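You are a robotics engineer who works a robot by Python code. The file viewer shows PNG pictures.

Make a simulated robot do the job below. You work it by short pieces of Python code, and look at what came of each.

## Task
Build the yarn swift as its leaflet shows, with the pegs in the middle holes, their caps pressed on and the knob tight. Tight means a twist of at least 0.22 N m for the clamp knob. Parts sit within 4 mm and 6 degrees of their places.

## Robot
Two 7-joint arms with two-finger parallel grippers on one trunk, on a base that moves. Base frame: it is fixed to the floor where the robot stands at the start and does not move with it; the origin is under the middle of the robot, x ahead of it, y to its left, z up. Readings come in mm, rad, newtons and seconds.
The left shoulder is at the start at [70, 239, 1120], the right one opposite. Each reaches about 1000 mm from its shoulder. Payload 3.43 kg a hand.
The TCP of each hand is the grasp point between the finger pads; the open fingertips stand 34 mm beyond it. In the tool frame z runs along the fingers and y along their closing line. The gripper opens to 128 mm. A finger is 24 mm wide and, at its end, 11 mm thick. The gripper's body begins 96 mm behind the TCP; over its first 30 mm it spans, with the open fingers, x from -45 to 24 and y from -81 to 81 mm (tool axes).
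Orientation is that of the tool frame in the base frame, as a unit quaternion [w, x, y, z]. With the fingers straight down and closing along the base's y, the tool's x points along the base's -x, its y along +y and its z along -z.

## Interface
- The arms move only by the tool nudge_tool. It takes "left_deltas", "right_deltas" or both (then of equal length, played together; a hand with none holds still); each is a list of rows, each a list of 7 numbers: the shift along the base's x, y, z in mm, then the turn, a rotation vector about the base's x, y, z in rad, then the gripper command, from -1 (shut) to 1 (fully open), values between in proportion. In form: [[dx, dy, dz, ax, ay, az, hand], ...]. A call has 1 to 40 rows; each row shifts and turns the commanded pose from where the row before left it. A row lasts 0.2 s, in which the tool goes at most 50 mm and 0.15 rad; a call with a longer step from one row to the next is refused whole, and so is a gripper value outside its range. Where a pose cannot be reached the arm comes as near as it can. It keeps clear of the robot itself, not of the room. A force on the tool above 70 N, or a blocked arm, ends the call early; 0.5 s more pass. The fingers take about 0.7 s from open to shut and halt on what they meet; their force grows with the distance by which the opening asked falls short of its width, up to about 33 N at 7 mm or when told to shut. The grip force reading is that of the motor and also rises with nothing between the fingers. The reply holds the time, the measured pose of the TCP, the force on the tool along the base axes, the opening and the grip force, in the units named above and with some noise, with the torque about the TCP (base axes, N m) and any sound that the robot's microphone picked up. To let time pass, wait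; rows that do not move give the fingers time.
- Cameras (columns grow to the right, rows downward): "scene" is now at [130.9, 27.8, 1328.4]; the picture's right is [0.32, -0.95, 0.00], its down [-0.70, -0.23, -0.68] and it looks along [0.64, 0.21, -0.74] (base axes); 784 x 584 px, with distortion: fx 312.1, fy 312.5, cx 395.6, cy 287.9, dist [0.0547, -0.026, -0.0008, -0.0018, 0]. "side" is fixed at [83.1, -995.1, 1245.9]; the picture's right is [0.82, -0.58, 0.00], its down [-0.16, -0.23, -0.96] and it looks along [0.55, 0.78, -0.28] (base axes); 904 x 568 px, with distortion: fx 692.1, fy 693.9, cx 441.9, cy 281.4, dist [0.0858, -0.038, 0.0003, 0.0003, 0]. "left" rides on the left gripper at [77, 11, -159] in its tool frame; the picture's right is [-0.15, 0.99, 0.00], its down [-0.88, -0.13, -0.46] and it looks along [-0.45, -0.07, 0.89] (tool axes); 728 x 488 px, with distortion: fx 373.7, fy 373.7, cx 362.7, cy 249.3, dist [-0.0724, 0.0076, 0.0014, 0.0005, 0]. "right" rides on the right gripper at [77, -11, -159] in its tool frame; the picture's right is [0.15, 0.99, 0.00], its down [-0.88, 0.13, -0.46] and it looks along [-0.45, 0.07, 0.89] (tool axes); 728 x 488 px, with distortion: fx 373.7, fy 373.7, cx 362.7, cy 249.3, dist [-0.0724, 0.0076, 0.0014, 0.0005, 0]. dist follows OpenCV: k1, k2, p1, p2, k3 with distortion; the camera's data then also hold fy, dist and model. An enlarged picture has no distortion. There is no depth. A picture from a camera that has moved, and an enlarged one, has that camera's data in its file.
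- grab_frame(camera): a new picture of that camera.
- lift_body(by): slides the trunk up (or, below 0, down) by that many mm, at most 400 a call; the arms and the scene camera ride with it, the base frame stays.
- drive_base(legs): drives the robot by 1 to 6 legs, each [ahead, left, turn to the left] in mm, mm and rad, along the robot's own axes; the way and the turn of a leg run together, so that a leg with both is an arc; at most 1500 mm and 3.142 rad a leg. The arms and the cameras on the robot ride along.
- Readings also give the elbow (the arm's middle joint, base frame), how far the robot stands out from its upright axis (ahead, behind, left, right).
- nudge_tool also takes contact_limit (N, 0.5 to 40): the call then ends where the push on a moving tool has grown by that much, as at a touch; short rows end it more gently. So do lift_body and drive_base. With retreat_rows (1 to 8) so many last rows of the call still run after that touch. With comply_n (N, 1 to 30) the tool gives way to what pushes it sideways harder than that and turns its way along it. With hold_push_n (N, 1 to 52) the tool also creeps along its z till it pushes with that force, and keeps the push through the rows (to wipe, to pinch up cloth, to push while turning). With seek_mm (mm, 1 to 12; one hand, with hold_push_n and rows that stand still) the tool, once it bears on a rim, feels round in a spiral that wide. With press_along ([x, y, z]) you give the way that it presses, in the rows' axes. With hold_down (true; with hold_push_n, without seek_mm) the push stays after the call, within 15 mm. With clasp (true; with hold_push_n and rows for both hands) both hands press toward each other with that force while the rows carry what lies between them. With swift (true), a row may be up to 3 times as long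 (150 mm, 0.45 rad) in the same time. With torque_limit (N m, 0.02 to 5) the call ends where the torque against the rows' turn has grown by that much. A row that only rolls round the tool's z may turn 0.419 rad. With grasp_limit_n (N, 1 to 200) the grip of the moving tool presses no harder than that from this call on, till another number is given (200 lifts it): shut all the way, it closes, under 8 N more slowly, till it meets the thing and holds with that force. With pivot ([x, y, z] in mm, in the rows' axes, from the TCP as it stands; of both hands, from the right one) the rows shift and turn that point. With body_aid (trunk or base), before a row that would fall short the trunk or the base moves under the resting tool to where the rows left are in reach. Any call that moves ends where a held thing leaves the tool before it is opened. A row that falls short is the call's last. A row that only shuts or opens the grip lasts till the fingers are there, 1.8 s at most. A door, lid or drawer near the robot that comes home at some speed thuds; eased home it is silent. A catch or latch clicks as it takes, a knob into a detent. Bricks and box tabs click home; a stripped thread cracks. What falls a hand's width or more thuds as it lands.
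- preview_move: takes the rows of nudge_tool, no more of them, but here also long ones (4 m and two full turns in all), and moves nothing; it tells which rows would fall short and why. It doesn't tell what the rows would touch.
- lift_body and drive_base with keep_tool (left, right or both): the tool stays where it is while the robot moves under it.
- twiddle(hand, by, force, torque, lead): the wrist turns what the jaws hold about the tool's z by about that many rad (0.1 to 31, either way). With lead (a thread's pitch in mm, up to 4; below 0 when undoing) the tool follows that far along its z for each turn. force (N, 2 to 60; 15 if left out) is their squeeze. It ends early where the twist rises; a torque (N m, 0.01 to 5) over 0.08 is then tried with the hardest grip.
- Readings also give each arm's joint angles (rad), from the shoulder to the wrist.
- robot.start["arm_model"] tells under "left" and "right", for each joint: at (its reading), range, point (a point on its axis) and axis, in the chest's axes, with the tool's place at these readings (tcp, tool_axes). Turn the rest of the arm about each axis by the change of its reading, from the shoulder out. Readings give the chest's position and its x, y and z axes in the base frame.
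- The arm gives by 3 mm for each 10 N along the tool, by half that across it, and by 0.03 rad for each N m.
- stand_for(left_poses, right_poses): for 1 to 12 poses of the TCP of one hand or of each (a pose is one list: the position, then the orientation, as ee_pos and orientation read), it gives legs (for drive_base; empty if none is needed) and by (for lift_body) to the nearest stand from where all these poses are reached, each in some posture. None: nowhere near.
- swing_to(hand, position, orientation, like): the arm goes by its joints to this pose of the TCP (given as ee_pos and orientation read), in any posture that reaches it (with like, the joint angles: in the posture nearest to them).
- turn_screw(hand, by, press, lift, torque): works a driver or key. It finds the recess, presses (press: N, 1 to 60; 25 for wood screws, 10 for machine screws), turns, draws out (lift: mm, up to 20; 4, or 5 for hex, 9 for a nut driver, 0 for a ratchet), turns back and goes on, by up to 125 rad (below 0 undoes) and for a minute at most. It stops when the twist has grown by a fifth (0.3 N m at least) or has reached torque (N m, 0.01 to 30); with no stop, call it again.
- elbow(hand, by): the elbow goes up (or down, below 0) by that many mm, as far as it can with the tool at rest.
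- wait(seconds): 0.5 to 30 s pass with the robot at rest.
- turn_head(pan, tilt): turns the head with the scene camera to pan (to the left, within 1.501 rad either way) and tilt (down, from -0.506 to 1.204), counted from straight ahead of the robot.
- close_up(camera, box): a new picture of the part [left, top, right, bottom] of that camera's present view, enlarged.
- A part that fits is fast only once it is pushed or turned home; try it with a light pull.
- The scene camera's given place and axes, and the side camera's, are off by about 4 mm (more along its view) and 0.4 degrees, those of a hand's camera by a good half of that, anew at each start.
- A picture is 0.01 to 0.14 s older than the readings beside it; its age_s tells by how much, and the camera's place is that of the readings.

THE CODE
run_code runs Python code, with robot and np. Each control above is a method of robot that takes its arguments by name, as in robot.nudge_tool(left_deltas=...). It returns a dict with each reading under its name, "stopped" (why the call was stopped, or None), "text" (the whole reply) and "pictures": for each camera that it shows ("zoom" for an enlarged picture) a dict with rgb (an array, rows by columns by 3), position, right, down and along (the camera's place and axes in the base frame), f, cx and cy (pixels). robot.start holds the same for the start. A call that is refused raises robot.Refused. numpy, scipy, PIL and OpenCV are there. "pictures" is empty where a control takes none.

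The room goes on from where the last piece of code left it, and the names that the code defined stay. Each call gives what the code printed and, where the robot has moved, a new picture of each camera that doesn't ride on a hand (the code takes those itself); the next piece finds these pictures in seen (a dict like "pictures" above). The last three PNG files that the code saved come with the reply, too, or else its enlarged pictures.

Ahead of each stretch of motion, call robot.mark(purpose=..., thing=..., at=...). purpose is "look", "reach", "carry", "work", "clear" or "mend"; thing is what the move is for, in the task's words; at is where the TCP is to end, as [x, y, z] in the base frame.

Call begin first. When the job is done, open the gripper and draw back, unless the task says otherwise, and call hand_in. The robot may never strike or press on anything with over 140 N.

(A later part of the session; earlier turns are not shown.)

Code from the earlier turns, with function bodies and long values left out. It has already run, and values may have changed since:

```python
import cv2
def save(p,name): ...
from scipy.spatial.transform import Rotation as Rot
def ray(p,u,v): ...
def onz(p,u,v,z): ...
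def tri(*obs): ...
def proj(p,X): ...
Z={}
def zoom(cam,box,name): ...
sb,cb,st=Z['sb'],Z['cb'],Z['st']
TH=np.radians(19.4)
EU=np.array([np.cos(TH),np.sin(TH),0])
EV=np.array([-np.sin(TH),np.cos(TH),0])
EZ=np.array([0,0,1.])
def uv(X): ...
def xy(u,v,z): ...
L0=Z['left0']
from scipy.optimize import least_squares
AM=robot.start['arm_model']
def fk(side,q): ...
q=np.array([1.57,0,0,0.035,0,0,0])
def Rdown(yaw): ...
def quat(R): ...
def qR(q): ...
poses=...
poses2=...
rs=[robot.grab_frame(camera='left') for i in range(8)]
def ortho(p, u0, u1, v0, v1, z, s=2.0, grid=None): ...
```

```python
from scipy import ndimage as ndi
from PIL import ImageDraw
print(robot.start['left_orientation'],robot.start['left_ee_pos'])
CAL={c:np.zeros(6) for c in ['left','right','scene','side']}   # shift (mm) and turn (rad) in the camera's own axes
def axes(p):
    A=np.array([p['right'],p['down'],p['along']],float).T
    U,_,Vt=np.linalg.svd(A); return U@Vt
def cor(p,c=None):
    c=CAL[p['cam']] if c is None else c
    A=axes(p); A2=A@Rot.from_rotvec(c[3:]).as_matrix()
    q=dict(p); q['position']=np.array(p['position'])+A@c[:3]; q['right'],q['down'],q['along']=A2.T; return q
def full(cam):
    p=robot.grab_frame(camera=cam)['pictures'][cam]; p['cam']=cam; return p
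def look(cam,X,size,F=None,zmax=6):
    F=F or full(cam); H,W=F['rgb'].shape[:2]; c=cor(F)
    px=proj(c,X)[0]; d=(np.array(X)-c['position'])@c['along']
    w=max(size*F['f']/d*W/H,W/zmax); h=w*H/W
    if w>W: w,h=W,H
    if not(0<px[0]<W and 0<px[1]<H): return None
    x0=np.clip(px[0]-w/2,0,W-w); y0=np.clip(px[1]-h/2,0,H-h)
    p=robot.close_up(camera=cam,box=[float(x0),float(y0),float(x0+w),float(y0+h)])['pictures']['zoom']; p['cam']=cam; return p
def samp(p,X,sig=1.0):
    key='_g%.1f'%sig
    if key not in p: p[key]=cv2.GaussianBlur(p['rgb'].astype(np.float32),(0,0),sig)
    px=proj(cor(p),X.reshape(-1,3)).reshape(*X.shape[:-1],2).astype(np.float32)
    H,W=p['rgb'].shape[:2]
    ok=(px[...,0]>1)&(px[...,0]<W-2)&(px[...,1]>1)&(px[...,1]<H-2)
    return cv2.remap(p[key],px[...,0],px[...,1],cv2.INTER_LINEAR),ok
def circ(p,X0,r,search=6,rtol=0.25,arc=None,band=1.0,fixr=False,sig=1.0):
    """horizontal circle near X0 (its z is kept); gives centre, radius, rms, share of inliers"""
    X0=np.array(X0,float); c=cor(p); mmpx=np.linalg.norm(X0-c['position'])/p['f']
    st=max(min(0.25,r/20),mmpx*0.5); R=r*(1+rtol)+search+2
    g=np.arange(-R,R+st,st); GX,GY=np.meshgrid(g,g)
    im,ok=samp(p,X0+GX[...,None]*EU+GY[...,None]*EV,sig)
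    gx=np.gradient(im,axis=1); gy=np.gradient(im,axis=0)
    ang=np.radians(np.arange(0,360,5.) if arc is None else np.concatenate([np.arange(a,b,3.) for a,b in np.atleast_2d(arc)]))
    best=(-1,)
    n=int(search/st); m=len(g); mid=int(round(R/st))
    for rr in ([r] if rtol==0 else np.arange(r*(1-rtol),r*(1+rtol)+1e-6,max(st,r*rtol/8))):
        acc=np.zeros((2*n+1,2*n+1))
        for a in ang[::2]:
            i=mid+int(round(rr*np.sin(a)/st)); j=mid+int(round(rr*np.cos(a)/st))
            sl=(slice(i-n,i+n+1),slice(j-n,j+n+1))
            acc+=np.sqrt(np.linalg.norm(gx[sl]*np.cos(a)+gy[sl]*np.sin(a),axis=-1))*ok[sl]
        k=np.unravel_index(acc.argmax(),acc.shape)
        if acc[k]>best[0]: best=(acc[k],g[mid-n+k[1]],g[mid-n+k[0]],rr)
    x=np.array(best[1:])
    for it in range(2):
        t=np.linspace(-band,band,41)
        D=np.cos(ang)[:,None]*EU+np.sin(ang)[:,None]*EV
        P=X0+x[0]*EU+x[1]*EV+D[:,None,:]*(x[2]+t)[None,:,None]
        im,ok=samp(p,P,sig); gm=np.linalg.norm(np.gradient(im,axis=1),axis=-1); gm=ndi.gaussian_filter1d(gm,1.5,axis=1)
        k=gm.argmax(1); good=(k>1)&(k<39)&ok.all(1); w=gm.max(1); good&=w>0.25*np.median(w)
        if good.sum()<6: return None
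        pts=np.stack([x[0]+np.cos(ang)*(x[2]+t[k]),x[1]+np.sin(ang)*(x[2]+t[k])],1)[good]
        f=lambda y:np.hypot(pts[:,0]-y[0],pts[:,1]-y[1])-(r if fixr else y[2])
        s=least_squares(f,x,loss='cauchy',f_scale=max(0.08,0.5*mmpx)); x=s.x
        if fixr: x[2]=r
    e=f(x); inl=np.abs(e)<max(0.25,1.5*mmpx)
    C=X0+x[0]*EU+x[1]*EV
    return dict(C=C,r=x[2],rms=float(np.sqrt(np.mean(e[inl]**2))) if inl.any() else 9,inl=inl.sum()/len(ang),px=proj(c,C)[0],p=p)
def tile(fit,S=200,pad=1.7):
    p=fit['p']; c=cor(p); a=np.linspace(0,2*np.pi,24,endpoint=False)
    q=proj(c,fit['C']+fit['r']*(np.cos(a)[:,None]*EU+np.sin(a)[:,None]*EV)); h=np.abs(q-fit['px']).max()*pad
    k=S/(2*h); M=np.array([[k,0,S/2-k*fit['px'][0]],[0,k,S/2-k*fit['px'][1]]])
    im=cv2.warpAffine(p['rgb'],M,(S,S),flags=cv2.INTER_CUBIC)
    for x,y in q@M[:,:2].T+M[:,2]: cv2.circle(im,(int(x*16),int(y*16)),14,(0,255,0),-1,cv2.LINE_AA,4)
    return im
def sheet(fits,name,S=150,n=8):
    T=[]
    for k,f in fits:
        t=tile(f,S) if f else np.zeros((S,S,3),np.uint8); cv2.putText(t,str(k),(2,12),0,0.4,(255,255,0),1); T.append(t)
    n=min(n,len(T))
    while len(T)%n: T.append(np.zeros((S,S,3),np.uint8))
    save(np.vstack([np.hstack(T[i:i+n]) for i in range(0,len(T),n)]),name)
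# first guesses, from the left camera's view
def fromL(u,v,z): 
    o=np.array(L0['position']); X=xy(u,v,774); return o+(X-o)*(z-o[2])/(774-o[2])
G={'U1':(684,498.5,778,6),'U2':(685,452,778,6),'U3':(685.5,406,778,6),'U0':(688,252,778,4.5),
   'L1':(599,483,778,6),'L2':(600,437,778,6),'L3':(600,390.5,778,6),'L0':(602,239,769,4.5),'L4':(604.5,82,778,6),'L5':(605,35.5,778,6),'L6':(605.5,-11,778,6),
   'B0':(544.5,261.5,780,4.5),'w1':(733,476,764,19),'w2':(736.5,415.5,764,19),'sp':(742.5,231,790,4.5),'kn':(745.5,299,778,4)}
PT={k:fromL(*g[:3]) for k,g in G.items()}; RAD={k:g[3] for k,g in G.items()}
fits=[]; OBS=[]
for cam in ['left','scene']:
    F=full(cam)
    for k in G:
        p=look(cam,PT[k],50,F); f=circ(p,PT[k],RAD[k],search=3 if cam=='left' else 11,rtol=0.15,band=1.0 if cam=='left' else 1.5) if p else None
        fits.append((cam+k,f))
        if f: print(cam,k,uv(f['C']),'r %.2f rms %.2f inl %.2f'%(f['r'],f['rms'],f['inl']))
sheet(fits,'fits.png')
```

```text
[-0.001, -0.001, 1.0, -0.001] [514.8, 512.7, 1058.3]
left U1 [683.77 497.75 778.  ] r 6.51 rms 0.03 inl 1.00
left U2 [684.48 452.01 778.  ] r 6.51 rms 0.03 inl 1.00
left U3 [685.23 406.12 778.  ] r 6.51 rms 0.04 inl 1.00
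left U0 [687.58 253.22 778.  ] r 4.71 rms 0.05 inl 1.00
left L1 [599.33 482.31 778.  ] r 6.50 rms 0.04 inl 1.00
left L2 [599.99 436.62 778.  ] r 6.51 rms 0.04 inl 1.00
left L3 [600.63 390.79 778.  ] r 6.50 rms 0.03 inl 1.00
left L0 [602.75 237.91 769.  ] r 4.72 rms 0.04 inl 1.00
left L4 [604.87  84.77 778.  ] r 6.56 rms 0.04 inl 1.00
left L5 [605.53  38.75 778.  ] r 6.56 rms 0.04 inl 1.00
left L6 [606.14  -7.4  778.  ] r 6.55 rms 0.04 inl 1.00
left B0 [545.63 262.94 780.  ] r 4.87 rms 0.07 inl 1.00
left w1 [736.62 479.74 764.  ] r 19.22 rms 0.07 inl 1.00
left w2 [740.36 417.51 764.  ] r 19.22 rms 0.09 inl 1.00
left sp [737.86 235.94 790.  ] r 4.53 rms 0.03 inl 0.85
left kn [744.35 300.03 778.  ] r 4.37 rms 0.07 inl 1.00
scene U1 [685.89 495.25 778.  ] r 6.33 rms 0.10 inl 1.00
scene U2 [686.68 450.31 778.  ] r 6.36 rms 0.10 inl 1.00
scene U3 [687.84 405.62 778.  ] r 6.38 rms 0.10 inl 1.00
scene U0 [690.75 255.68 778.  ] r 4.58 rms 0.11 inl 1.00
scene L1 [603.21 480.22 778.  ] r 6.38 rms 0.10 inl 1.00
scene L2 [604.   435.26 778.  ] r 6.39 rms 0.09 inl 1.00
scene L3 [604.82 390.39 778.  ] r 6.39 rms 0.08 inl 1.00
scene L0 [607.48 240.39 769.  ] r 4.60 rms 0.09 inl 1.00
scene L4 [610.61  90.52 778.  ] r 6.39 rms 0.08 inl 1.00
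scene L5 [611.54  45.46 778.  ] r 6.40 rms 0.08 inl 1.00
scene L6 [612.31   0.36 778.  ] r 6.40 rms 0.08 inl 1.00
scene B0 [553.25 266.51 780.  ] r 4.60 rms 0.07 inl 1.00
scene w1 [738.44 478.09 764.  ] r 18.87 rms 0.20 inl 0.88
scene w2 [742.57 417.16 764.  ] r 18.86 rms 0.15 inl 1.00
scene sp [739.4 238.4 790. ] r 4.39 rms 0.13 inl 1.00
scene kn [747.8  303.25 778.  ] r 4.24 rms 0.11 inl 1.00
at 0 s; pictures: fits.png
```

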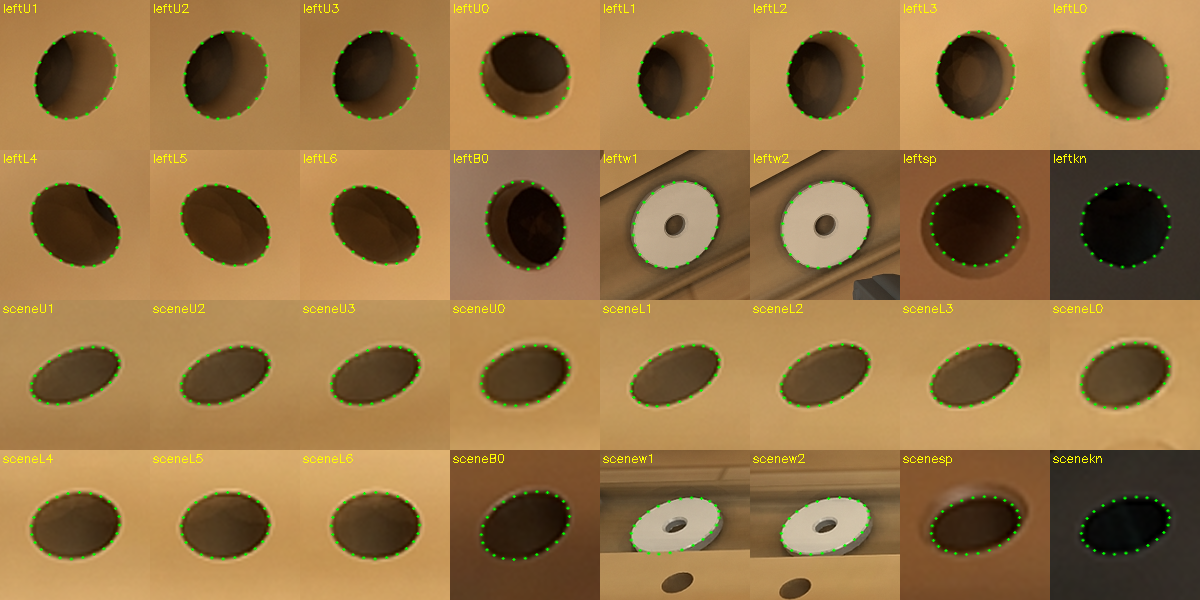

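```python
VIEW=[0]
def addobs(name,p,px,view,sig=None):
    o,d=ray(p,*px); A=axes(p); dc=A.T@d
    OBS.append(dict(n=name,cam=p['cam'],o=np.array(p['position'],float),A=A,xy=dc[:2]/dc[2],view=view,sig=sig or {'left':0.00025,'right':0.0004,'scene':0.0004,'side':0.0003}[p['cam']]))
OBS=[]
for k,f in fits:
    cam='left' if k.startswith('left') else 'scene'; n=k[len(cam):]
    if n!='sp': addobs(n,f['p'],f['px'],cam+'0')
fits2=[]
for cam,ks in [('side',['U1','U2','U0','L3','L2','L4','L5','L6','kn']),('right',['L0','kn','sp','L6'])]:
    F=full(cam)
    for k in ks:
        X=PT[k].copy()
        p=look(cam,X,50,F); f=circ(p,X,RAD[k],search=22 if cam=='side' else 10,rtol=0.1,band=2.0) if p else None
        fits2.append((cam+k,f))
        if f: print(cam,k,uv(f['C']),'r %.2f rms %.2f inl %.2f'%(f['r'],f['rms'],f['inl']))
sheet(fits2,'fits.png')
```

```text
side U1 [678.15 483.54 778.  ] r 6.22 rms 0.25 inl 0.97
side U2 [679.48 438.87 778.  ] r 5.85 rms 0.25 inl 0.56
side U0 [705.26 240.9  778.  ] r 3.96 rms 0.29 inl 0.44
side L3 [597.42 380.39 778.  ] r 6.31 rms 0.24 inl 0.92
side L2 [596.89 425.08 778.  ] r 6.31 rms 0.19 inl 0.93
side L4 [601.49  82.67 778.  ] r 6.30 rms 0.16 inl 0.97
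side L5 [602.11  37.98 778.  ] r 6.31 rms 0.14 inl 0.92
side L6 [602.62  -6.8  778.  ] r 6.31 rms 0.12 inl 0.99
side kn [740.7  296.74 778.  ] r 4.18 rms 0.19 inl 0.97
right L0 [604.67 244.4  769.  ] r 4.60 rms 0.08 inl 1.00
right kn [746.14 309.05 778.  ] r 4.24 rms 0.08 inl 1.00
right sp [738.16 242.67 790.  ] r 4.38 rms 0.13 inl 1.00
right L6 [609.87   2.68 778.  ] r 6.40 rms 0.01 inl 0.61
at 0 s; pictures: fits.png
```

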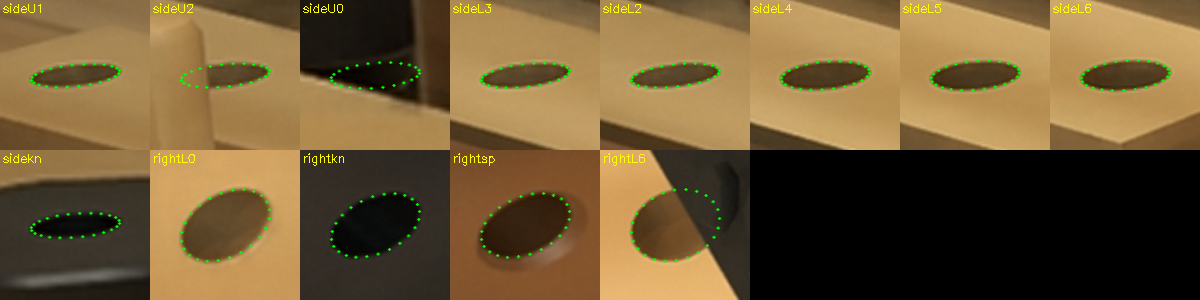

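```python
for k,f in fits2:
    cam='side' if k.startswith('side') else 'right'; n=k[len(cam):]
    if k not in ('sideU2','sideU0','rightsp'): addobs(n,f['p'],f['px'],cam+'0')
for n,a,b in [('bb1',(93,166),(52,270)),('bb2',(56,188),(74,315)),('bb3',(843,363),(671,263)),('bb4',(825,401),(717,307))]:
    sb['cam']='side'; cb['cam']='scene'; addobs(n,sb,a,'side0',0.0006); addobs(n,cb,b,'scene0',0.001); PT[n]=tri((sb,*a),(cb,*b))[0]
SAMEZ=[['U1','U2','U3','U0','L1','L2','L3','L4','L5','L6'],['w1','w2'],['bb1','bb2','bb3','bb4']]
FIXOBS=[]   # points known in the camera's nominal axes (fingers): cam, point, xy, sigma
ZPRI={}
from scipy.sparse import lil_matrix
def ba(verbose=True):
    names=sorted({o['n'] for o in OBS}); views=sorted({o['view'] for o in OBS}); cams=list(CAL)
    ni={n:i for i,n in enumerate(names)}; vi={v:i for i,v in enumerate(views)}
    N=len(names);V=len(views)
    oi=np.array([ni[o['n']] for o in OBS]); ov=np.array([vi[o['view']] for o in OBS]); oc=np.array([cams.index(o['cam']) for o in OBS])
    OO=np.array([o['o'] for o in OBS]); OA=np.array([o['A'] for o in OBS]); XY=np.array([o['xy'] for o in OBS]); SG=np.array([o['sig'] for o in OBS])
    sc=np.array([[2.3,2.3,3.5,.004,.004,.004]]*2+[[4,4,6,.007,.007,.007]]*2)
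    vcam={o['view']:o['cam'] for o in OBS}
    sv=np.array([[VS[0]]*3+[VS[1]]*3 if vcam[v]!='side' else [.01]*3+[1e-5]*3 for v in views])
    P0=np.array([PT[n] for n in names])
    def un(x): return x[:24].reshape(4,6)*sc, x[24:24+6*V].reshape(V,6)*sv, P0+x[24+6*V:].reshape(N,3)
    def res(x):
        C,W,P=un(x); c=C[oc]+W[ov]
        l=np.einsum('nij,ni->nj',OA,P[oi]-OO)-c[:,:3]; l=Rot.from_rotvec(-c[:,3:]).apply(l)
        r=[((l[:,:2]/l[:,2:]-XY)/SG[:,None]).ravel(),x[:24+6*V],((P-P0)/100).ravel()]
        for g in SAMEZ:
            z=np.array([P[ni[n],2] for n in g if n in ni]); r.append((z-z.mean())/0.1)
        for n,(z,s) in ZPRI.items():
            if n in ni: r.append([(P[ni[n],2]-z)/s])
        for cam,X,xy_,s in FIXOBS:
            c=C[cams.index(cam)]; l=Rot.from_rotvec(-c[3:]).apply(X-c[:3]); r.append((l[:2]/l[2]-xy_)/s)
        return np.concatenate(r)
    s=least_squares(res,np.zeros(24+6*V+3*N),loss='soft_l1',f_scale=2.5)
    C,W,P=un(s.x); cov=np.linalg.inv(s.jac.T@s.jac); sd=np.sqrt(np.diag(cov))
    for i,c in enumerate(cams):
        CAL[c]=C[i]
        if verbose: print(c,C[i,:3],np.degrees(C[i,3:]),'+-',sd[6*i:6*i+3]*sc[i,:3],np.degrees(sd[6*i+3:6*i+6]*sc[i,3:]))
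    for n in names: PT[n]=P[ni[n]]
    r=res(s.x)[:2*len(OBS)].reshape(-1,2); print('rms',np.sqrt((r**2).mean()),'worst',[(OBS[i]['view'],OBS[i]['n'],r[i].round(1).tolist()) for i in np.argsort(-np.linalg.norm(r,axis=1))[:3]])
    global VW,PSD; VW={v:W[vi[v]] for v in views}; PSD={n:sd[24+6*V+3*ni[n]:][:3] for n in names}
VS=[0.3,0.001]
ba()
for n in PT:
    if n in PSD: print(n,uv(PT[n]),PSD[n])
zoom('left',[180,190,300,280],'fl'); zoom('left',[450,155,570,245],'fr')
```

```text
left [ 0.32 -0.39  2.78] [0.07 0.13 0.01] +- [2.07 1.87 2.41] [0.19 0.12 0.13]
right [-0.02  0.03  0.07] [-0.03  0.04  0.23] +- [1.72 1.82 2.48] [0.17 0.15 0.13]
scene [ 0.84  1.26 -5.42] [ 0.08 -0.11  0.18] +- [1.73 2.17 2.51] [0.15 0.11 0.11]
side [ 0.69 -3.03  1.19] [ 0.24 -0.16 -0.13] +- [3.07 3.1  4.75] [0.14 0.13 0.12]
rms 0.15570767839052727 worst [('side0', 'bb3', [-0.0, 0.5]), ('side0', 'bb4', [0.0, -0.5]), ('scene0', 'L1', [0.4, 0.1])]
U1 [682.83 496.2  783.55] [2.45 2.68 2.7 ]
U2 [683.54 451.24 783.54] [2.42 2.54 2.7 ]
U3 [684.31 406.18 783.56] [2.39 2.4  2.7 ]
U0 [686.67 256.15 783.54] [2.34 2.04 2.7 ]
L1 [599.91 480.95 783.56] [2.36 2.52 2.69]
L2 [600.6  436.04 783.55] [2.32 2.39 2.69]
L3 [601.27 391.04 783.55] [2.28 2.26 2.69]
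L0 [603.5  240.98 774.27] [2.21 1.93 2.7 ]
L4 [605.71  91.08 783.55] [2.17 1.74 2.69]
L5 [606.4   46.08 783.55] [2.18 1.72 2.69]
L6 [607.03   1.   783.56] [2.19 1.71 2.69]
B0 [547.63 265.93 787.5 ] [2.16 1.92 2.67]
w1 [734.57 478.42 770.33] [2.55 2.72 2.85]
w2 [738.25 417.35 770.34] [2.53 2.52 2.85]
kn [741.54 302.37 785.77] [2.46 2.21 2.8 ]
bb1 [ 718.77 -407.25  781.8 ] [2.95 2.35 2.9 ]
bb2 [ 674.13 -407.1   781.81] [2.81 2.32 2.9 ]
bb3 [ 718.06 -847.06  781.81] [3.8  3.48 2.9 ]
bb4 [ 673.11 -847.2   781.79] [3.65 3.47 2.9 ]
at 0 s; pictures: fl.png, fr.png
```

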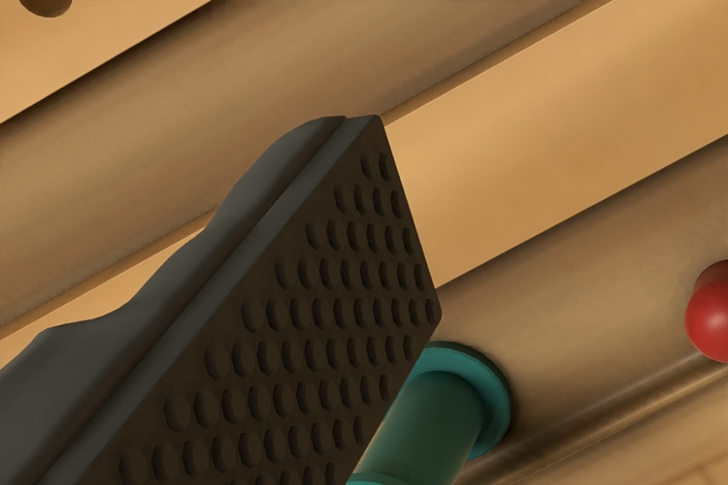

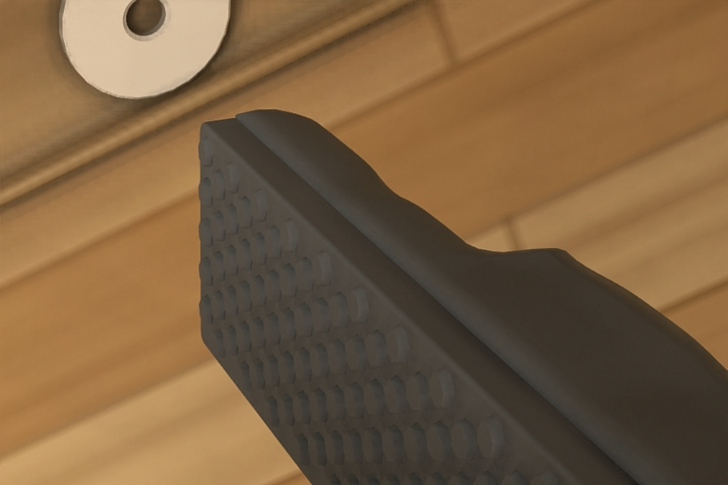

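```python
MOUNT=[]
def addmount(r,p):
    R=qR(r['left_orientation']); MOUNT.append((R.T@(np.array(p['position'])-np.array(r['left_ee_pos'])), R.T@axes(p)))
def mount():
    return np.mean([m[0] for m in MOUNT],0), Rot.from_matrix([m[1] for m in MOUNT]).mean().as_matrix()
addmount(robot.start,L0)
def toolpose(p):
    mp,mA=mount(); R=axes(p)@mA.T; return np.array(p['position'])-R@mp, R
np.set_printoptions(precision=4); print(mount()); np.set_printoptions(precision=2)
def intool(p,px,z):
    t,R=toolpose(p); o,d=ray(cor(p),*px); o=R.T@(o-t); d=R.T@d; return o+d*(z-o[2])/d[2]
for n in ['fl','fr']: Z[n]['cam']='left'
for n,px in [('fl',(380,115)),('fl',(442,318)),('fr',(201,123)),('fr',(201,342))]:
    print(n,intool(Z[n],px,34))
def ik(side,p,R,q0,margin=0.05,w=None):
    rg=np.array(AM[side]['range']); lo=rg[:,0]+margin; hi=rg[:,1]-margin
    def f(q):
        P,Rq,pts=fk(side,q); return np.concatenate([P-p,300*Rot.from_matrix(Rq@R.T).as_rotvec(),0.3*(q-q0)])
    s=least_squares(f,np.clip(q0,lo+1e-3,hi-1e-3),bounds=(lo,hi)); return s.x,np.linalg.norm(f(s.x)[:6])
def test(cu,cv,hd,ts,zc=1119.5):
    c=xy(cu,cv,zc); Rb=Rot.from_euler('z',TH+np.radians(hd)).as_matrix(); q0=np.array(AM['left']['at'])
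    for n,u,v,z,a in ts:
        q,e=ik('left',Rb.T@(xy(u,v,z)-c-Rb@[4,0,0]),Rb.T@Rdown(TH+np.radians(a)),q0); P=fk('left',q)[2]
        print(n,'err %.1f'%e,q,'elbow',uv(c+Rb@P[3]).round())
test(160,-245,-25,[('bar',548,306,800,90),('barplace',736,-627,900,0),('w1',735,478,800,0),('w1up',735,478,950,0),('sp',696,-627,930,-60),('arm',603,241,800,-90),('arm',696,-627,930,-90)])
test(160,-400,-25,[('peg',500,25,860,0),('r',696,-822,900,-60),('r',696,-822,1030,-60),('far',891,-627,1030,-60),('near',501,-627,1030,-60),('left',696,-432,1030,-60),('capA',495,485,800,0),('capA',495,485,950,0),('spC',745,105,830,0)])
```

```text
(array([  77.2946,   12.8338, -160.1715]), array([[-0.1477, -0.8802, -0.451 ],
       [ 0.989 , -0.1318, -0.0667],
       [-0.0007, -0.4559,  0.89  ]]))
fl [ 12.96 -62.99  34.  ]
fl [-10.79 -63.22  34.  ]
fr [13.08 67.22 34.  ]
fr [-10.76  67.15  34.  ]
bar err 0.0 [ 1.89  2.38 -1.86  2.12  1.34 -1.64  1.78] elbow [ 209.  345. 1021.]
barplace err 0.0 [ 1.51 -0.07 -1.39  1.02  1.42 -1.69  1.51] elbow [ 679. -293. 1100.]
w1 err 0.0 [ 1.6   1.84 -1.85  1.14  1.67 -1.34 -0.28] elbow [ 424.  359. 1110.]
w1up err 0.0 [ 1.6   1.84 -1.39  1.15  1.48 -1.76 -0.27] elbow [ 421.  360. 1125.]
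sp err 0.0 [ 1.55 -0.06 -1.4   1.14  1.49 -1.72  0.59] elbow [ 681. -291. 1119.]
arm err 0.0 [ 1.55  2.13 -1.83  2.18  1.42 -1.34 -1.07] elbow [ 297.  371. 1117.]
arm err 0.0 [ 1.56 -0.06 -1.41  1.14  1.49 -1.71  0.06] elbow [ 681. -290. 1121.]
peg err 23.3 [ 2.08  2.39 -1.78  2.46  1.51 -1.96  0.54] elbow [226. 180. 972.]
r err 0.0 [ 1.53 -0.18 -1.43  0.94  1.45 -1.67  0.5 ] elbow [ 652. -486. 1108.]
r err 0.0 [ 1.72 -0.22 -1.36  0.83  1.56 -1.8   0.45] elbow [ 636. -496. 1189.]
far err 0.0 [ 1.69  0.2  -1.36  0.92  1.53 -1.83  0.11] elbow [ 726. -341. 1181.]
near err 0.0 [ 1.74  0.12 -1.32  2.01  1.84 -1.74  1.32] elbow [ 711. -372. 1200.]
left err 0.0 [ 1.65  0.74 -1.25  2.07  1.81 -1.87  0.76] elbow [ 736. -112. 1160.]
capA err 0.0 [ 1.82  2.16 -1.75  0.85  1.45 -1.5  -0.85] elbow [ 295.  212. 1063.]
capA err 0.0 [ 1.55  2.14 -1.34  0.87  1.43 -1.75 -0.85] elbow [ 296.  216. 1131.]
spC err 0.0 [ 1.52  1.84 -1.69  1.8   1.55 -1.41  0.4 ] elbow [ 423.  205. 1122.]
at 0 s; pictures: none, as the robot has not moved
```

```python
for q in [[-0.3,0.12,0,1.3,0,1.0,0],[-0.3,0.12,0,1.3,0,-1.0,0],[-0.2,0.12,-0.3,1.2,-0.2,1.0,-0.5],[-0.1,0.15,0,0.9,0,0.8,0]]:
    P,R,pts=fk('right',np.array(q)); print(q,P+[4,3,1119.5],R[:,2],R[:,0],'elbow',pts[3]+[4,3,1119.5],'wrist',pts[5]+[4,3,1119.5])
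qr,e=ik('right',np.array([250,-335,480])-[4,3,1119.5],Rdown(0),np.array([-0.3,0.12,0,1.3,0,1.0,0])); print(qr,e,fk('right',qr)[2][3]+[4,3,1119.5])
q0=np.array(AM['right']['at'])
for s in np.linspace(0,1,8):
    P,R,pts=fk('right',q0+(qr-q0)*s); print(uv(P+[4,3,1119.5]),R[:,2],uv(pts[5]+[4,3,1119.5]),uv(pts[3]+[4,3,1119.5]))
```

```text
[-0.3, 0.12, 0, 1.3, 0, 1.0, 0] [ 457.49 -284.47  593.52] [0.91 0.08 0.41] [ 0.42 -0.09 -0.9 ] elbow [ -23.   -289.    703.19] wrist [ 243.55 -303.14  495.65]
[-0.3, 0.12, 0, 1.3, 0, -1.0, 0] [ 244.8  -329.74  261.16] [ 0.01 -0.11 -0.99] [-1.   -0.04 -0.  ] elbow [ -23.   -289.    703.19] wrist [ 243.55 -303.14  495.65]
[-0.2, 0.12, -0.3, 1.2, -0.2, 1.0, -0.5] [458.6  -99.6  567.88] [0.81 0.46 0.37] [ 0.57 -0.44 -0.69] elbow [  17.38 -279.39  695.15] wrist [ 268.57 -208.65  480.16]
[-0.1, 0.15, 0, 0.9, 0, 0.8, 0] [ 517.44 -331.78  447.51] [1.   0.02 0.03] [ 0.03 -0.15 -0.99] elbow [  61.74 -301.73  694.71] wrist [ 281.6  -336.33  440.18]
[-0.45  0.54 -0.18  2.07  0.38 -1.5   0.4 ] 0.001285425016915514 [ -62.32 -452.06  771.14]
[ 322.95 -155.61 1084.1 ] [ 0.01  0.   -1.  ] [ 321.43 -155.71 1320.1 ] [ 335.57 -478.32 1219.9 ]
[ 271.67  -58.99 1098.99] [-0.59  0.44 -0.68] [ 367.93 -203.04 1259.25] [ 337.21 -495.37 1092.16]
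[ 302.02  -35.54 1186.13] [-0.69  0.72  0.04] [ 398.72 -250.62 1176.67] [ 301.35 -499.53  969.59]
[ 423.83 -106.43 1218.03] [-0.19  0.78  0.6 ] [ 405.33 -294.84 1077.11] [ 231.68 -492.03  864.31]
[ 548.91 -234.19 1103.3 ] [0.53 0.63 0.57] [ 381.4  -332.74  969.4 ] [ 135.33 -475.29  786.52]
[ 560.11 -351.71  861.97] [ 0.93  0.38 -0.01] [ 324.38 -362.57  865.2 ] [  22.1  -452.69  743.44]
[ 402.67 -408.29  611.26] [ 0.7   0.14 -0.7 ] [ 236.44 -384.17  777.03] [ -96.59 -428.15  738.53]
[ 124.53 -399.02  480.  ] [ 0.  0. -1.] [ 124.58 -399.02  716.  ] [-208.94 -405.7   771.14]
at 0 s; pictures: none, as the robot has not moved
```

```python
PR=np.array([250,-320,560.])
for yaw in [0,-45,-90,45,90]:
    qr,e=ik('right',PR-[4,3,1119.5],Rdown(np.radians(yaw)),np.array([-0.2,0.5,-0.4,2.1,-2.5,1.6,-1.3]),margin=0.15); print(yaw,qr,e,fk('right',qr)[2][3]+[4,3,1119.5])
```

```text
0 [-0.19  0.98 -0.67  2.31 -2.59  1.45 -2.18] 0.00034260841705454357 [  46.98 -582.11  862.89]
-45 [-0.33  0.84 -0.44  2.31 -2.62  1.55 -1.56] 0.00017700859232447678 [   2.7  -548.23  829.69]
-90 [-0.44  0.6  -0.18  2.31 -2.7   1.7  -1.05] 0.00019152835065813995 [ -50.52 -474.42  781.44]
45 [-0.05  1.06 -0.87  2.31 -2.58  1.39 -2.85] 0.0006386128837008212 [  79.82 -598.34  885.25]
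90 [ 1.15  0.95 -2.42  2.32 -2.71  1.07 -2.85] 16.25915027737212 [ 302.85 -575.3   989.69]
at 0 s; pictures: none, as the robot has not moved
```

```python
qr,e=ik('right',PR-[4,3,1119.5],Rdown(np.radians(-90)),np.array([-0.2,0.5,-0.4,2.1,-2.5,1.6,-1.3]),margin=0.15)
ok=True
for s in np.linspace(0,1,8):
    P,R,pts=fk('right',q0+(qr-q0)*s); t=uv(P+[4,3,1119.5]); print(t,R[:,2]); ok&=(t[0]<360 or t[2]>900)
print(ok)
def show(r,h='left'):
    print('t',r['t'],'stopped',r['stopped'],'| uv',uv(r[h+'_ee_pos']),'gap',r[h+'_finger_gap'],'grip',r[h+'_gripper_force'],'F(uv)',uv(r[h+'_contact_force']),'T(uv)',uv(r[h+'_ft_torque']),'q',r[h+'_joint angles'])
if ok:
    robot.mark(purpose='clear',thing='idle right hand, out of the way of the swift',at=PR.tolist())
    r=robot.swing_to(hand='right',position=PR.tolist(),orientation=quat(Rdown(np.radians(-90))),like=qr.tolist()); print(r['text']); LAST=r
    addmount(r,full('left')); print([m[0] for m in MOUNT])
```

```text
[ 322.95 -155.61 1084.1 ] [ 0.01  0.   -1.  ]
[ 362.39 -146.58 1028.91] [-0.06  0.24 -0.97]
[ 393.54 -151.28  965.56] [-0.07  0.42 -0.91]
[ 409.19 -173.47  888.35] [-0.03  0.52 -0.85]
[ 397.69 -212.38  796.97] [ 0.04  0.53 -0.85]
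[ 348.02 -263.96  700.1 ] [ 0.09  0.43 -0.9 ]
[ 256.15 -322.94  614.57] [ 0.08  0.25 -0.97]
[ 129.51 -384.87  560.  ] [ 0.  0. -1.]
False
at 0 s; pictures: none, as the robot has not moved
```

```python
LAST=robot.start
def yawof(R): return np.degrees(np.arctan2(-R[1,0],-R[0,0])-TH)
def wrap(a): return (a+180)%360-180
def gcmd(gap): return float(np.clip(gap/64.-1,-1,1))
def plan(P0,R0,g0,way,vmax=45,rmax=0.13,blend=60,acc=14,a0=None,vend=None):
    """way: list of (xyz, table yaw in degrees (unwrapped), gap). Gives rows along a rounded path."""
    a0=yawof(R0) if a0 is None else a0
    a0=a0+360*round((way[0][1]-a0)/360)
    K=[np.r_[P0,a0,g0]]+[np.r_[w[0],w[1],w[2]] for w in way]
    def dist(a,b): return max(np.linalg.norm(a[:3]-b[:3]),np.radians(abs(a[3]-b[3]))*vmax/rmax,1e-3)
    pts=[K[0]]
    for i in range(1,len(K)-1):
        la,lb=dist(K[i-1],K[i]),dist(K[i],K[i+1]); bl=way[i-1][3] if len(way[i-1])>3 else blend
        A=K[i]+(K[i-1]-K[i])*min(bl/la,0.5); B=K[i]+(K[i+1]-K[i])*min(bl/lb,0.5)
        for t in np.linspace(0,1,13): pts.append((1-t)**2*A+2*t*(1-t)*K[i]+t*t*B)
    pts.append(K[-1]); pts=np.array(pts)
    s=np.r_[0,np.cumsum([dist(a,b) for a,b in zip(pts[:-1],pts[1:])])]; L=s[-1]
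    for n in range(1,200):
        v=np.array([min(vmax,acc*(i+0.7),acc*(n-i-0.3)) for i in range(n)])
        if v.sum()>=L: break
    ss=np.r_[0,np.cumsum(v)]*L/v.sum()
    Q=np.stack([np.interp(ss,s,pts[:,j]) for j in range(5)],1)
    tilt=Rot.from_matrix(R0@Rdown(TH+np.radians(a0)).T).as_rotvec()
    Rs=[Rot.from_rotvec(tilt*(1-min(1,2*t/L)))*Rot.from_matrix(Rdown(TH+np.radians(q[3]))) for t,q in zip(ss,Q)]
    return [list(map(float,np.r_[Q[i+1,:3]-Q[i,:3],(Rs[i+1]*Rs[i].inv()).as_rotvec(),gcmd(Q[i+1,4])])) for i in range(n)]
rowsR=plan(np.array(LAST['right_ee_pos']),qR(LAST['right_orientation']),128,[([420,-280,880],-60,128),([350,-320,680],-95,128),(PR,-109.4,128)],blend=120)
print(len(rowsR)); print(robot.preview_move(right_deltas=rowsR)['text'])
```

```text
18
every row is in reach
at 0 s; pictures: scene, side
```

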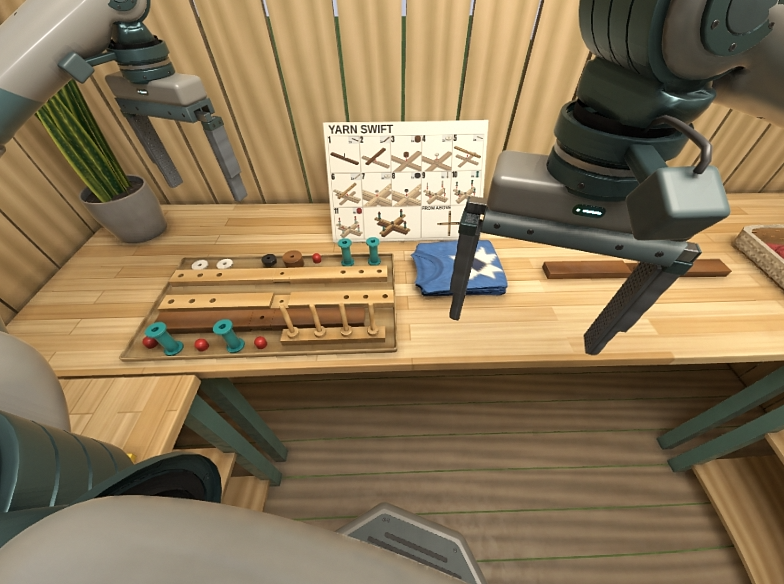

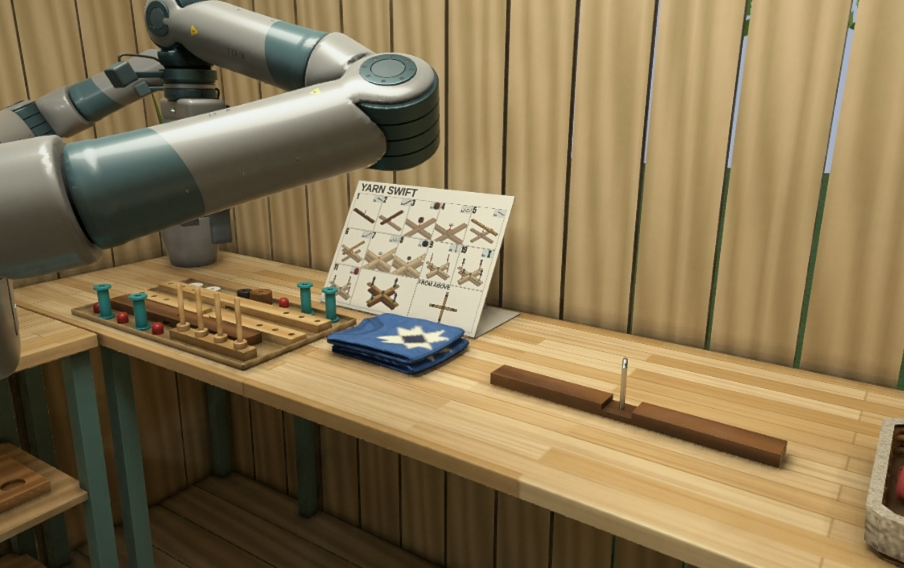

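```python
robot.mark(purpose='clear',thing='idle right hand, out of the way of the swift',at=PR.tolist())
r=robot.nudge_tool(right_deltas=rowsR); print(r['text']); LAST=r
addmount(r,full('left')); print([m[0] for m in MOUNT])
```

```text
t: 4.4
left_ee_pos: [514.3, 513.5, 1059.3]
left_orientation: [-0.001, -0.001, 1.0, -0.001]
left_contact_force: [0.2, 0.3, -0.4]
left_ft_torque: [0.05, 0.0, 0.01]
left_finger_gap: 128.0
left_gripper_force: 0.0
left_joint angles: [1.679, 1.246, -1.22, 1.737, 1.689, -2.011, 0.524]
left_elbow: [232.8, 635.8, 1149.6]
right_ee_pos: [249.9, -320.9, 562.3]
right_orientation: [0.001, 0.707, 0.707, -0.002]
right_contact_force: [0.3, 0.0, 0.7]
right_ft_torque: [0.02, 0.0, 0.02]
right_finger_gap: 128.0
right_gripper_force: 0.0
right_joint angles: [0.637, 1.147, -1.73, 2.316, -2.608, 1.189, -0.147]
right_elbow: [190.6, -616.2, 952.0]
right joints allow a turn about the tool's z of: [4.363, -3.316]
trunk travel left (down, up): [-600.0, 340.0]
robot x, y, heading: [0.3, 1.8, 0.002]
stands out: [572.0, 299.0, 711.0, 688.0]
chest position: [4.1, 0.3, 1120.9]
chest axes: [[1.0, 0.0, -0.0025], [0.0, 1.0, -0.0004], [0.0025, 0.0004, 1.0]]
head pan, tilt: [0.323, 0.824]
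[array([  77.29,   12.83, -160.17]), array([  76.5 ,   10.23, -160.07])]
at 4 s; pictures: scene, side
```

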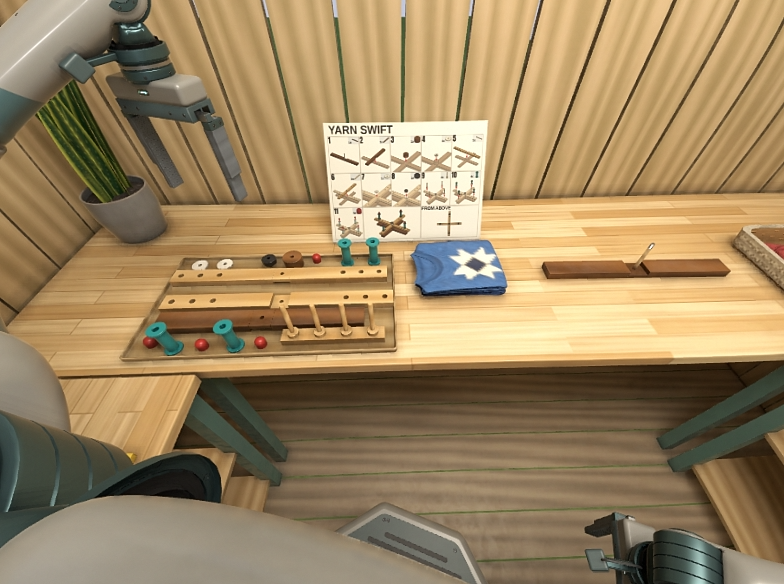

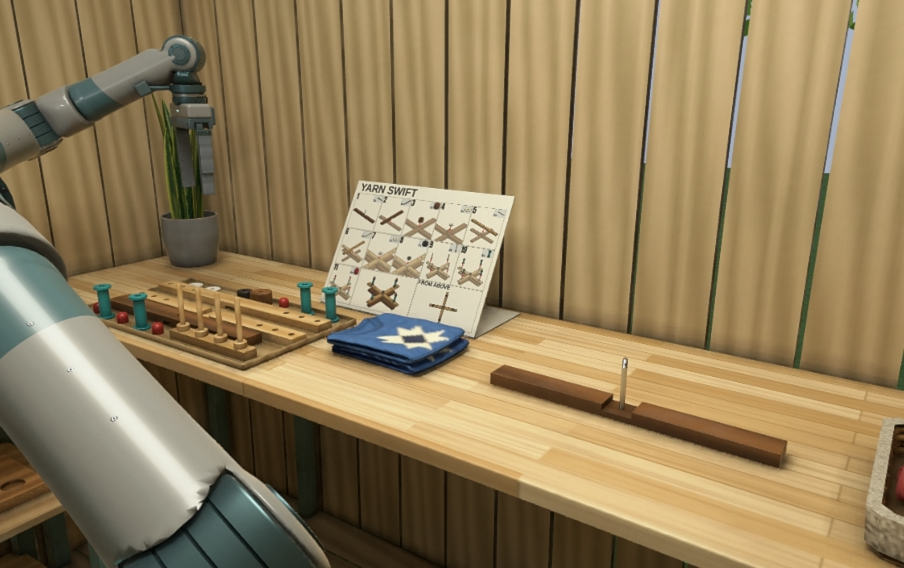

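```python
def measure(cam,items,view=None,add=True,F=None,show_=True,name='fits.png'):
    """items: name -> (X guess, r, options)"""
    F=F or full(cam); out={}
    for k,it in items.items():
        X,rr=it[0],it[1]; o=dict(it[2]) if len(it)>2 else {}
        p=look(cam,X,o.pop('size',max(30,3*rr+12)),F)
        o.setdefault('search',3); o.setdefault('rtol',0.08); mi=o.pop('mininl',0.8)
        f=circ(p,X,rr,**o) if p else None; out[k]=f
        if f:
            print(cam,k,uv(f['C']),'d',uv(f['C']-X)[:2],'r %.2f rms %.2f inl %.2f'%(f['r'],f['rms'],f['inl']))
            if add and view and f['inl']>=mi: addobs(k,f['p'],f['px'],view); PT.setdefault(k,f['C'])
    if show_: sheet(list(out.items()),name)
    return out
F=full('left'); print(F['position'],L0['position'])
measure('left',{k:(PT[k],RAD[k]) for k in ['U1','L1','L6','B0']},add=False,show_=False)
print(full('scene')['position'])
measure('scene',{k:(PT[k],RAD[k]) for k in ['U1','L1','L6','B0']},add=False,show_=False)
robot.mark(purpose='clear',thing='idle right elbow, tucked in for the drive',at=PR.tolist())
r=robot.elbow(hand='right',by=-170); print(r['text']); LAST=r
F=full('left'); addmount(r,F); print([m[0] for m in MOUNT],F['position'])
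measure('left',{k:(PT[k],RAD[k]) for k in ['U1','L1','L6','B0']},add=False,show_=False)
print(full('scene')['position'])
measure('scene',{k:(PT[k],RAD[k]) for k in ['U1','L1','L6','B0']},add=False,show_=False)
for cam in ['scene','side']:
    Z['sp'+cam]=look(cam,xy(696,-627,815),110); save(Z['sp'+cam],'sp'+cam+'.png')
```

```text
[ 438.1  523.9 1219.5] [ 437.8  525.7 1218.6]
left U1 [681.74 495.41 783.55] d [-1.09 -0.79] r 6.39 rms 0.04 inl 1.00
left L1 [598.78 480.14 783.56] d [-1.13 -0.81] r 6.40 rms 0.03 inl 1.00
left L6 [606.12   0.2  783.56] d [-0.91 -0.8 ] r 6.40 rms 0.04 inl 1.00
left B0 [546.56 265.   787.5 ] d [-1.07 -0.93] r 4.75 rms 0.07 inl 1.00
[ 129.5   26.1 1329.1]
scene U1 [682.81 496.2  783.55] d [-0.02 -0.  ] r 6.35 rms 0.13 inl 1.00
scene L1 [599.63 480.92 783.56] d [-0.28 -0.03] r 6.40 rms 0.10 inl 1.00
scene L6 [606.97   1.03 783.56] d [-0.06  0.03] r 6.36 rms 0.10 inl 1.00
scene B0 [547.61 265.87 787.5 ] d [-0.02 -0.06] r 4.58 rms 0.10 inl 1.00
t: 7.6
left_ee_pos: [514.9, 514.0, 1058.7]
left_orientation: [-0.001, -0.001, 1.0, -0.001]
left_contact_force: [-0.2, 0.0, -0.4]
left_ft_torque: [0.01, 0.04, 0.0]
left_finger_gap: 128.0
left_gripper_force: 0.1
left_joint angles: [1.679, 1.244, -1.22, 1.733, 1.689, -2.012, 0.522]
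left_elbow: [235.5, 634.5, 1145.9]
right_ee_pos: [249.8, -320.6, 562.2]
right_orientation: [-0.001, 0.706, 0.708, -0.001]
right_contact_force: [-0.3, 0.1, -0.5]
right_ft_torque: [-0.02, 0.01, -0.03]
right_finger_gap: 128.0
right_gripper_force: 0.0
right_joint angles: [-0.433, 0.611, -0.19, 2.314, -2.691, 1.702, -1.042]
right_elbow: [-51.4, -479.0, 785.0]
trunk travel left (down, up): [-600.0, 340.0]
robot x, y, heading: [0.3, 1.8, 0.002]
stands out: [572.0, 299.0, 712.0, 562.0]
chest position: [2.1, -0.3, 1119.4]
chest axes: [[1.0, 0.0, -0.0019], [0.0, 1.0, -0.0009], [0.0019, 0.0009, 1.0]]
head pan, tilt: [0.323, 0.824]
[array([  77.29,   12.83, -160.17]), array([  76.5 ,   10.23, -160.07]), array([  77.4 ,   10.84, -159.47])] [ 437.8  525.  1218.3]
left U1 [682.45 494.48 783.55] d [-0.38 -1.72] r 6.38 rms 0.03 inl 1.00
left L1 [599.69 479.38 783.56] d [-0.22 -1.57] r 6.38 rms 0.03 inl 1.00
left L6 [606.06   0.12 783.56] d [-0.97 -0.88] r 6.41 rms 0.04 inl 1.00
left B0 [547.14 264.88 787.5 ] d [-0.48 -1.04] r 4.75 rms 0.06 inl 0.99
[ 128.7   26.6 1328.6]
scene U1 [682.73 495.84 783.55] d [-0.1  -0.36] r 6.38 rms 0.13 inl 1.00
scene L1 [599.87 480.87 783.56] d [-0.04 -0.08] r 6.39 rms 0.12 inl 1.00
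scene L6 [607.17   0.88 783.56] d [ 0.14 -0.12] r 6.37 rms 0.10 inl 1.00
scene B0 [547.66 265.82 787.5 ] d [ 0.03 -0.1 ] r 4.57 rms 0.09 inl 1.00
at 8 s; pictures: scene, side, spscene.png, spside.png
```

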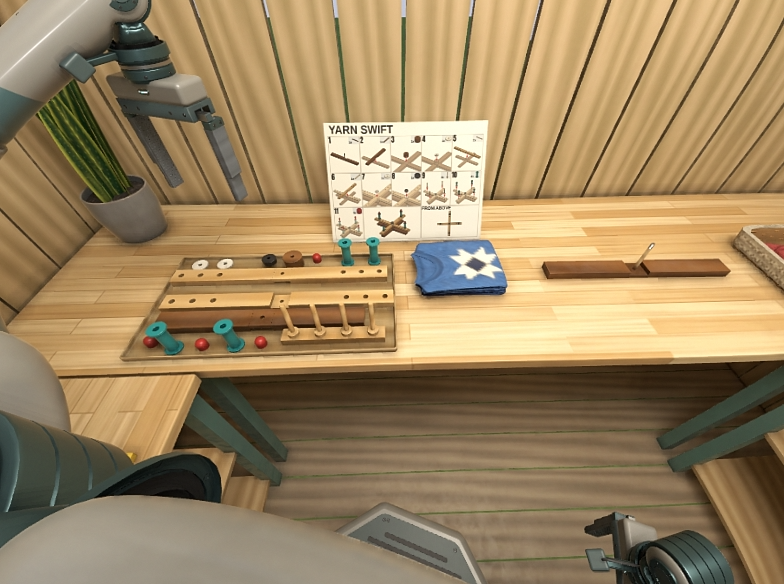

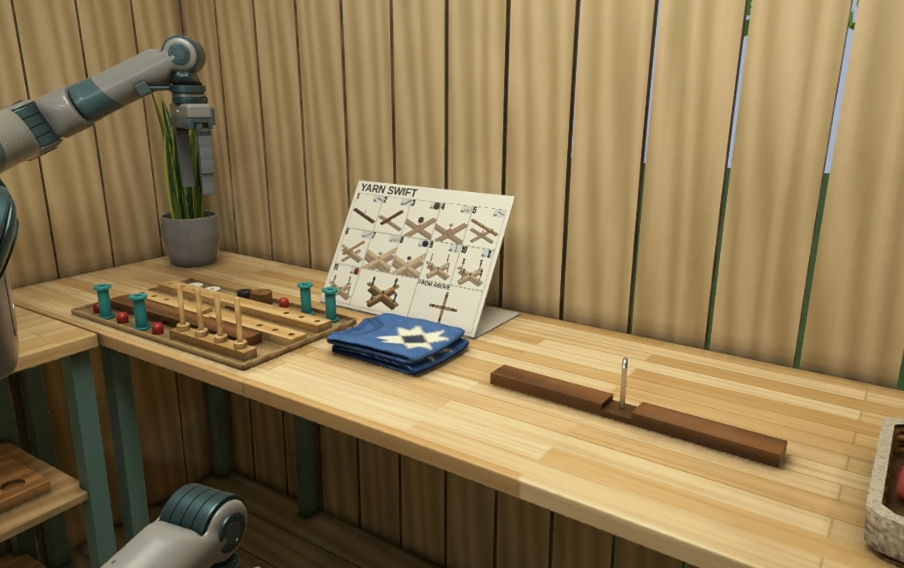

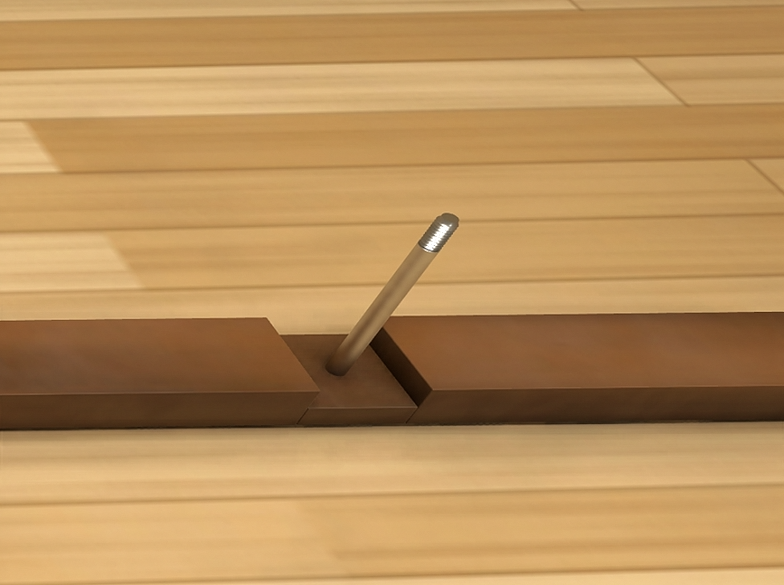

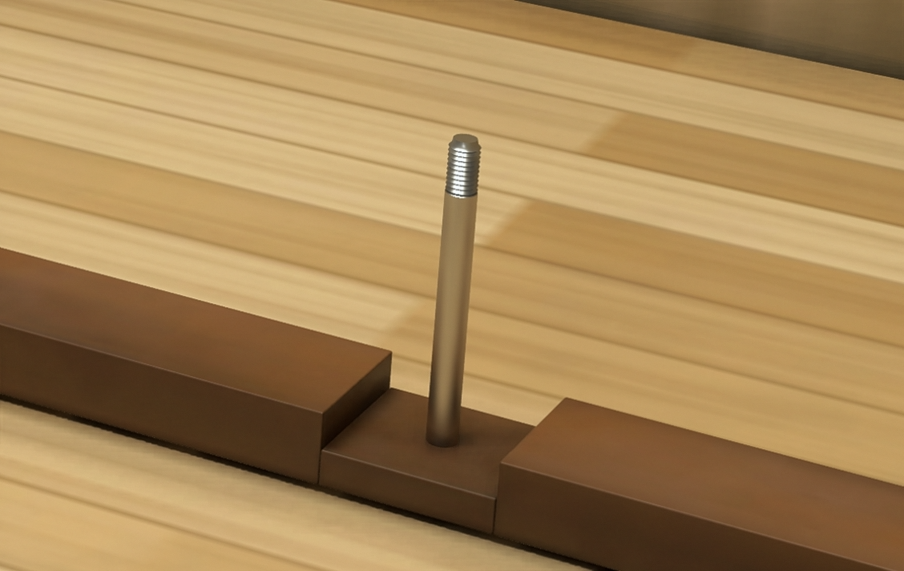

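```python
VS=[0.6,0.001]
a,b=Z['spside'],Z['spscene']
for n,pa,pb in [('tip',(465,138),(449.5,217.5)),('foot',(443,440),(338,369)),('n1',(391,351),(267,318)),('n2',(322,413),(318.5,392.5)),('n3',(566,398),(383,316)),('n4',(500,463),(431,389)),('nf',(322,448),(310,408)),('nb',(493.5,535),(404,424)),('thr',(460.5,193),(429,245))]:
    X,e=tri((cor(a),*pa),(cor(b),*pb)); print(n,uv(X),e); PT[n]=X
    if n in('tip','n1','n2','n3','n4'): addobs(n,a,pa,'side0',0.0004); addobs(n,b,pb,'scene0',0.0006)
SAMEZ[2]+=['n1','n2','n3','n4']
def legs_to(cu,cv,hd):
    x,y,h=LAST['robot x, y, heading']; T=xy(cu,cv,0); d=np.array([T[0]-x,T[1]-y]); dh=TH+np.radians(hd)-h
    return x,y,h,d,dh
x,y,h,d,dh=legs_to(160,-245,-25)
# a leg runs along the robot's own axes while it turns: undo the arc
Rm=lambda t:np.array([[np.cos(t),-np.sin(t)],[np.sin(t),np.cos(t)]])
k=np.sinc(dh/2/np.pi); leg=Rm(-h-dh/2)@d/k; print(leg,dh)
robot.mark(purpose='reach',thing='second base bar (stand between the tray and the swift)',at=LAST['left_ee_pos'])
r=robot.drive_base(legs=[[float(leg[0]),float(leg[1]),float(dh)]],keep_tool='left'); print(r['text']); LAST=r
addmount(r,full('left'))
```

```text
tip [ 695.86 -626.81  854.54] [0.02, 0.02]
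foot [ 695.27 -627.59  773.15] [0.17, 0.17]
n1 [ 717.48 -603.89  782.56] [0.06, 0.06]
n2 [ 673.52 -603.5   781.87] [0.37, 0.37]
n3 [ 715.52 -651.41  783.88] [0.53, 0.53]
n4 [ 674.   -649.92  781.86] [0.14, 0.14]
nf [ 673.07 -604.46  772.94] [0.08, 0.08]
nb [ 673.44 -649.87  762.33] [0.13, 0.13]
thr [ 695.79 -626.95  840.25] [0.33, 0.33]
[ 240.43 -168.51] -0.09973843811168248
t: 10.1
left_ee_pos: [513.9, 513.9, 1056.8]
left_orientation: [0.0, -0.001, 1.0, -0.003]
left_contact_force: [-0.3, -1.1, 0.4]
left_ft_torque: [-0.04, 0.01, 0.01]
left_finger_gap: 128.0
left_gripper_force: 0.0
left_joint angles: [1.813, 1.461, -1.346, 1.831, 1.731, -2.011, 0.435]
left_elbow: [226.7, 612.0, 1146.6]
right_ee_pos: [304.7, -373.2, 561.5]
right_orientation: [0.001, 0.715, 0.699, -0.003]
right_contact_force: [-0.4, 0.4, 0.1]
right_ft_torque: [0.01, 0.0, 0.0]
right_finger_gap: 128.0
right_gripper_force: 0.0
right_joint angles: [-0.431, 0.609, -0.194, 2.311, -2.695, 1.7, -1.042]
right_elbow: [2.6, -522.3, 784.8]
trunk travel left (down, up): [-601.0, 339.0]
robot x, y, heading: [62.7, -44.4, -0.029]
stands out: [492.0, 299.0, 731.0, 561.0]
chest position: [65.4, -44.7, 1120.9]
chest axes: [[0.9997, -0.0257, -0.0016], [0.0257, 0.9997, -0.0009], [0.0017, 0.0008, 1.0]]
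head pan, tilt: [0.323, 0.824]
cut short: leg 1
at 10 s; pictures: scene, side
```

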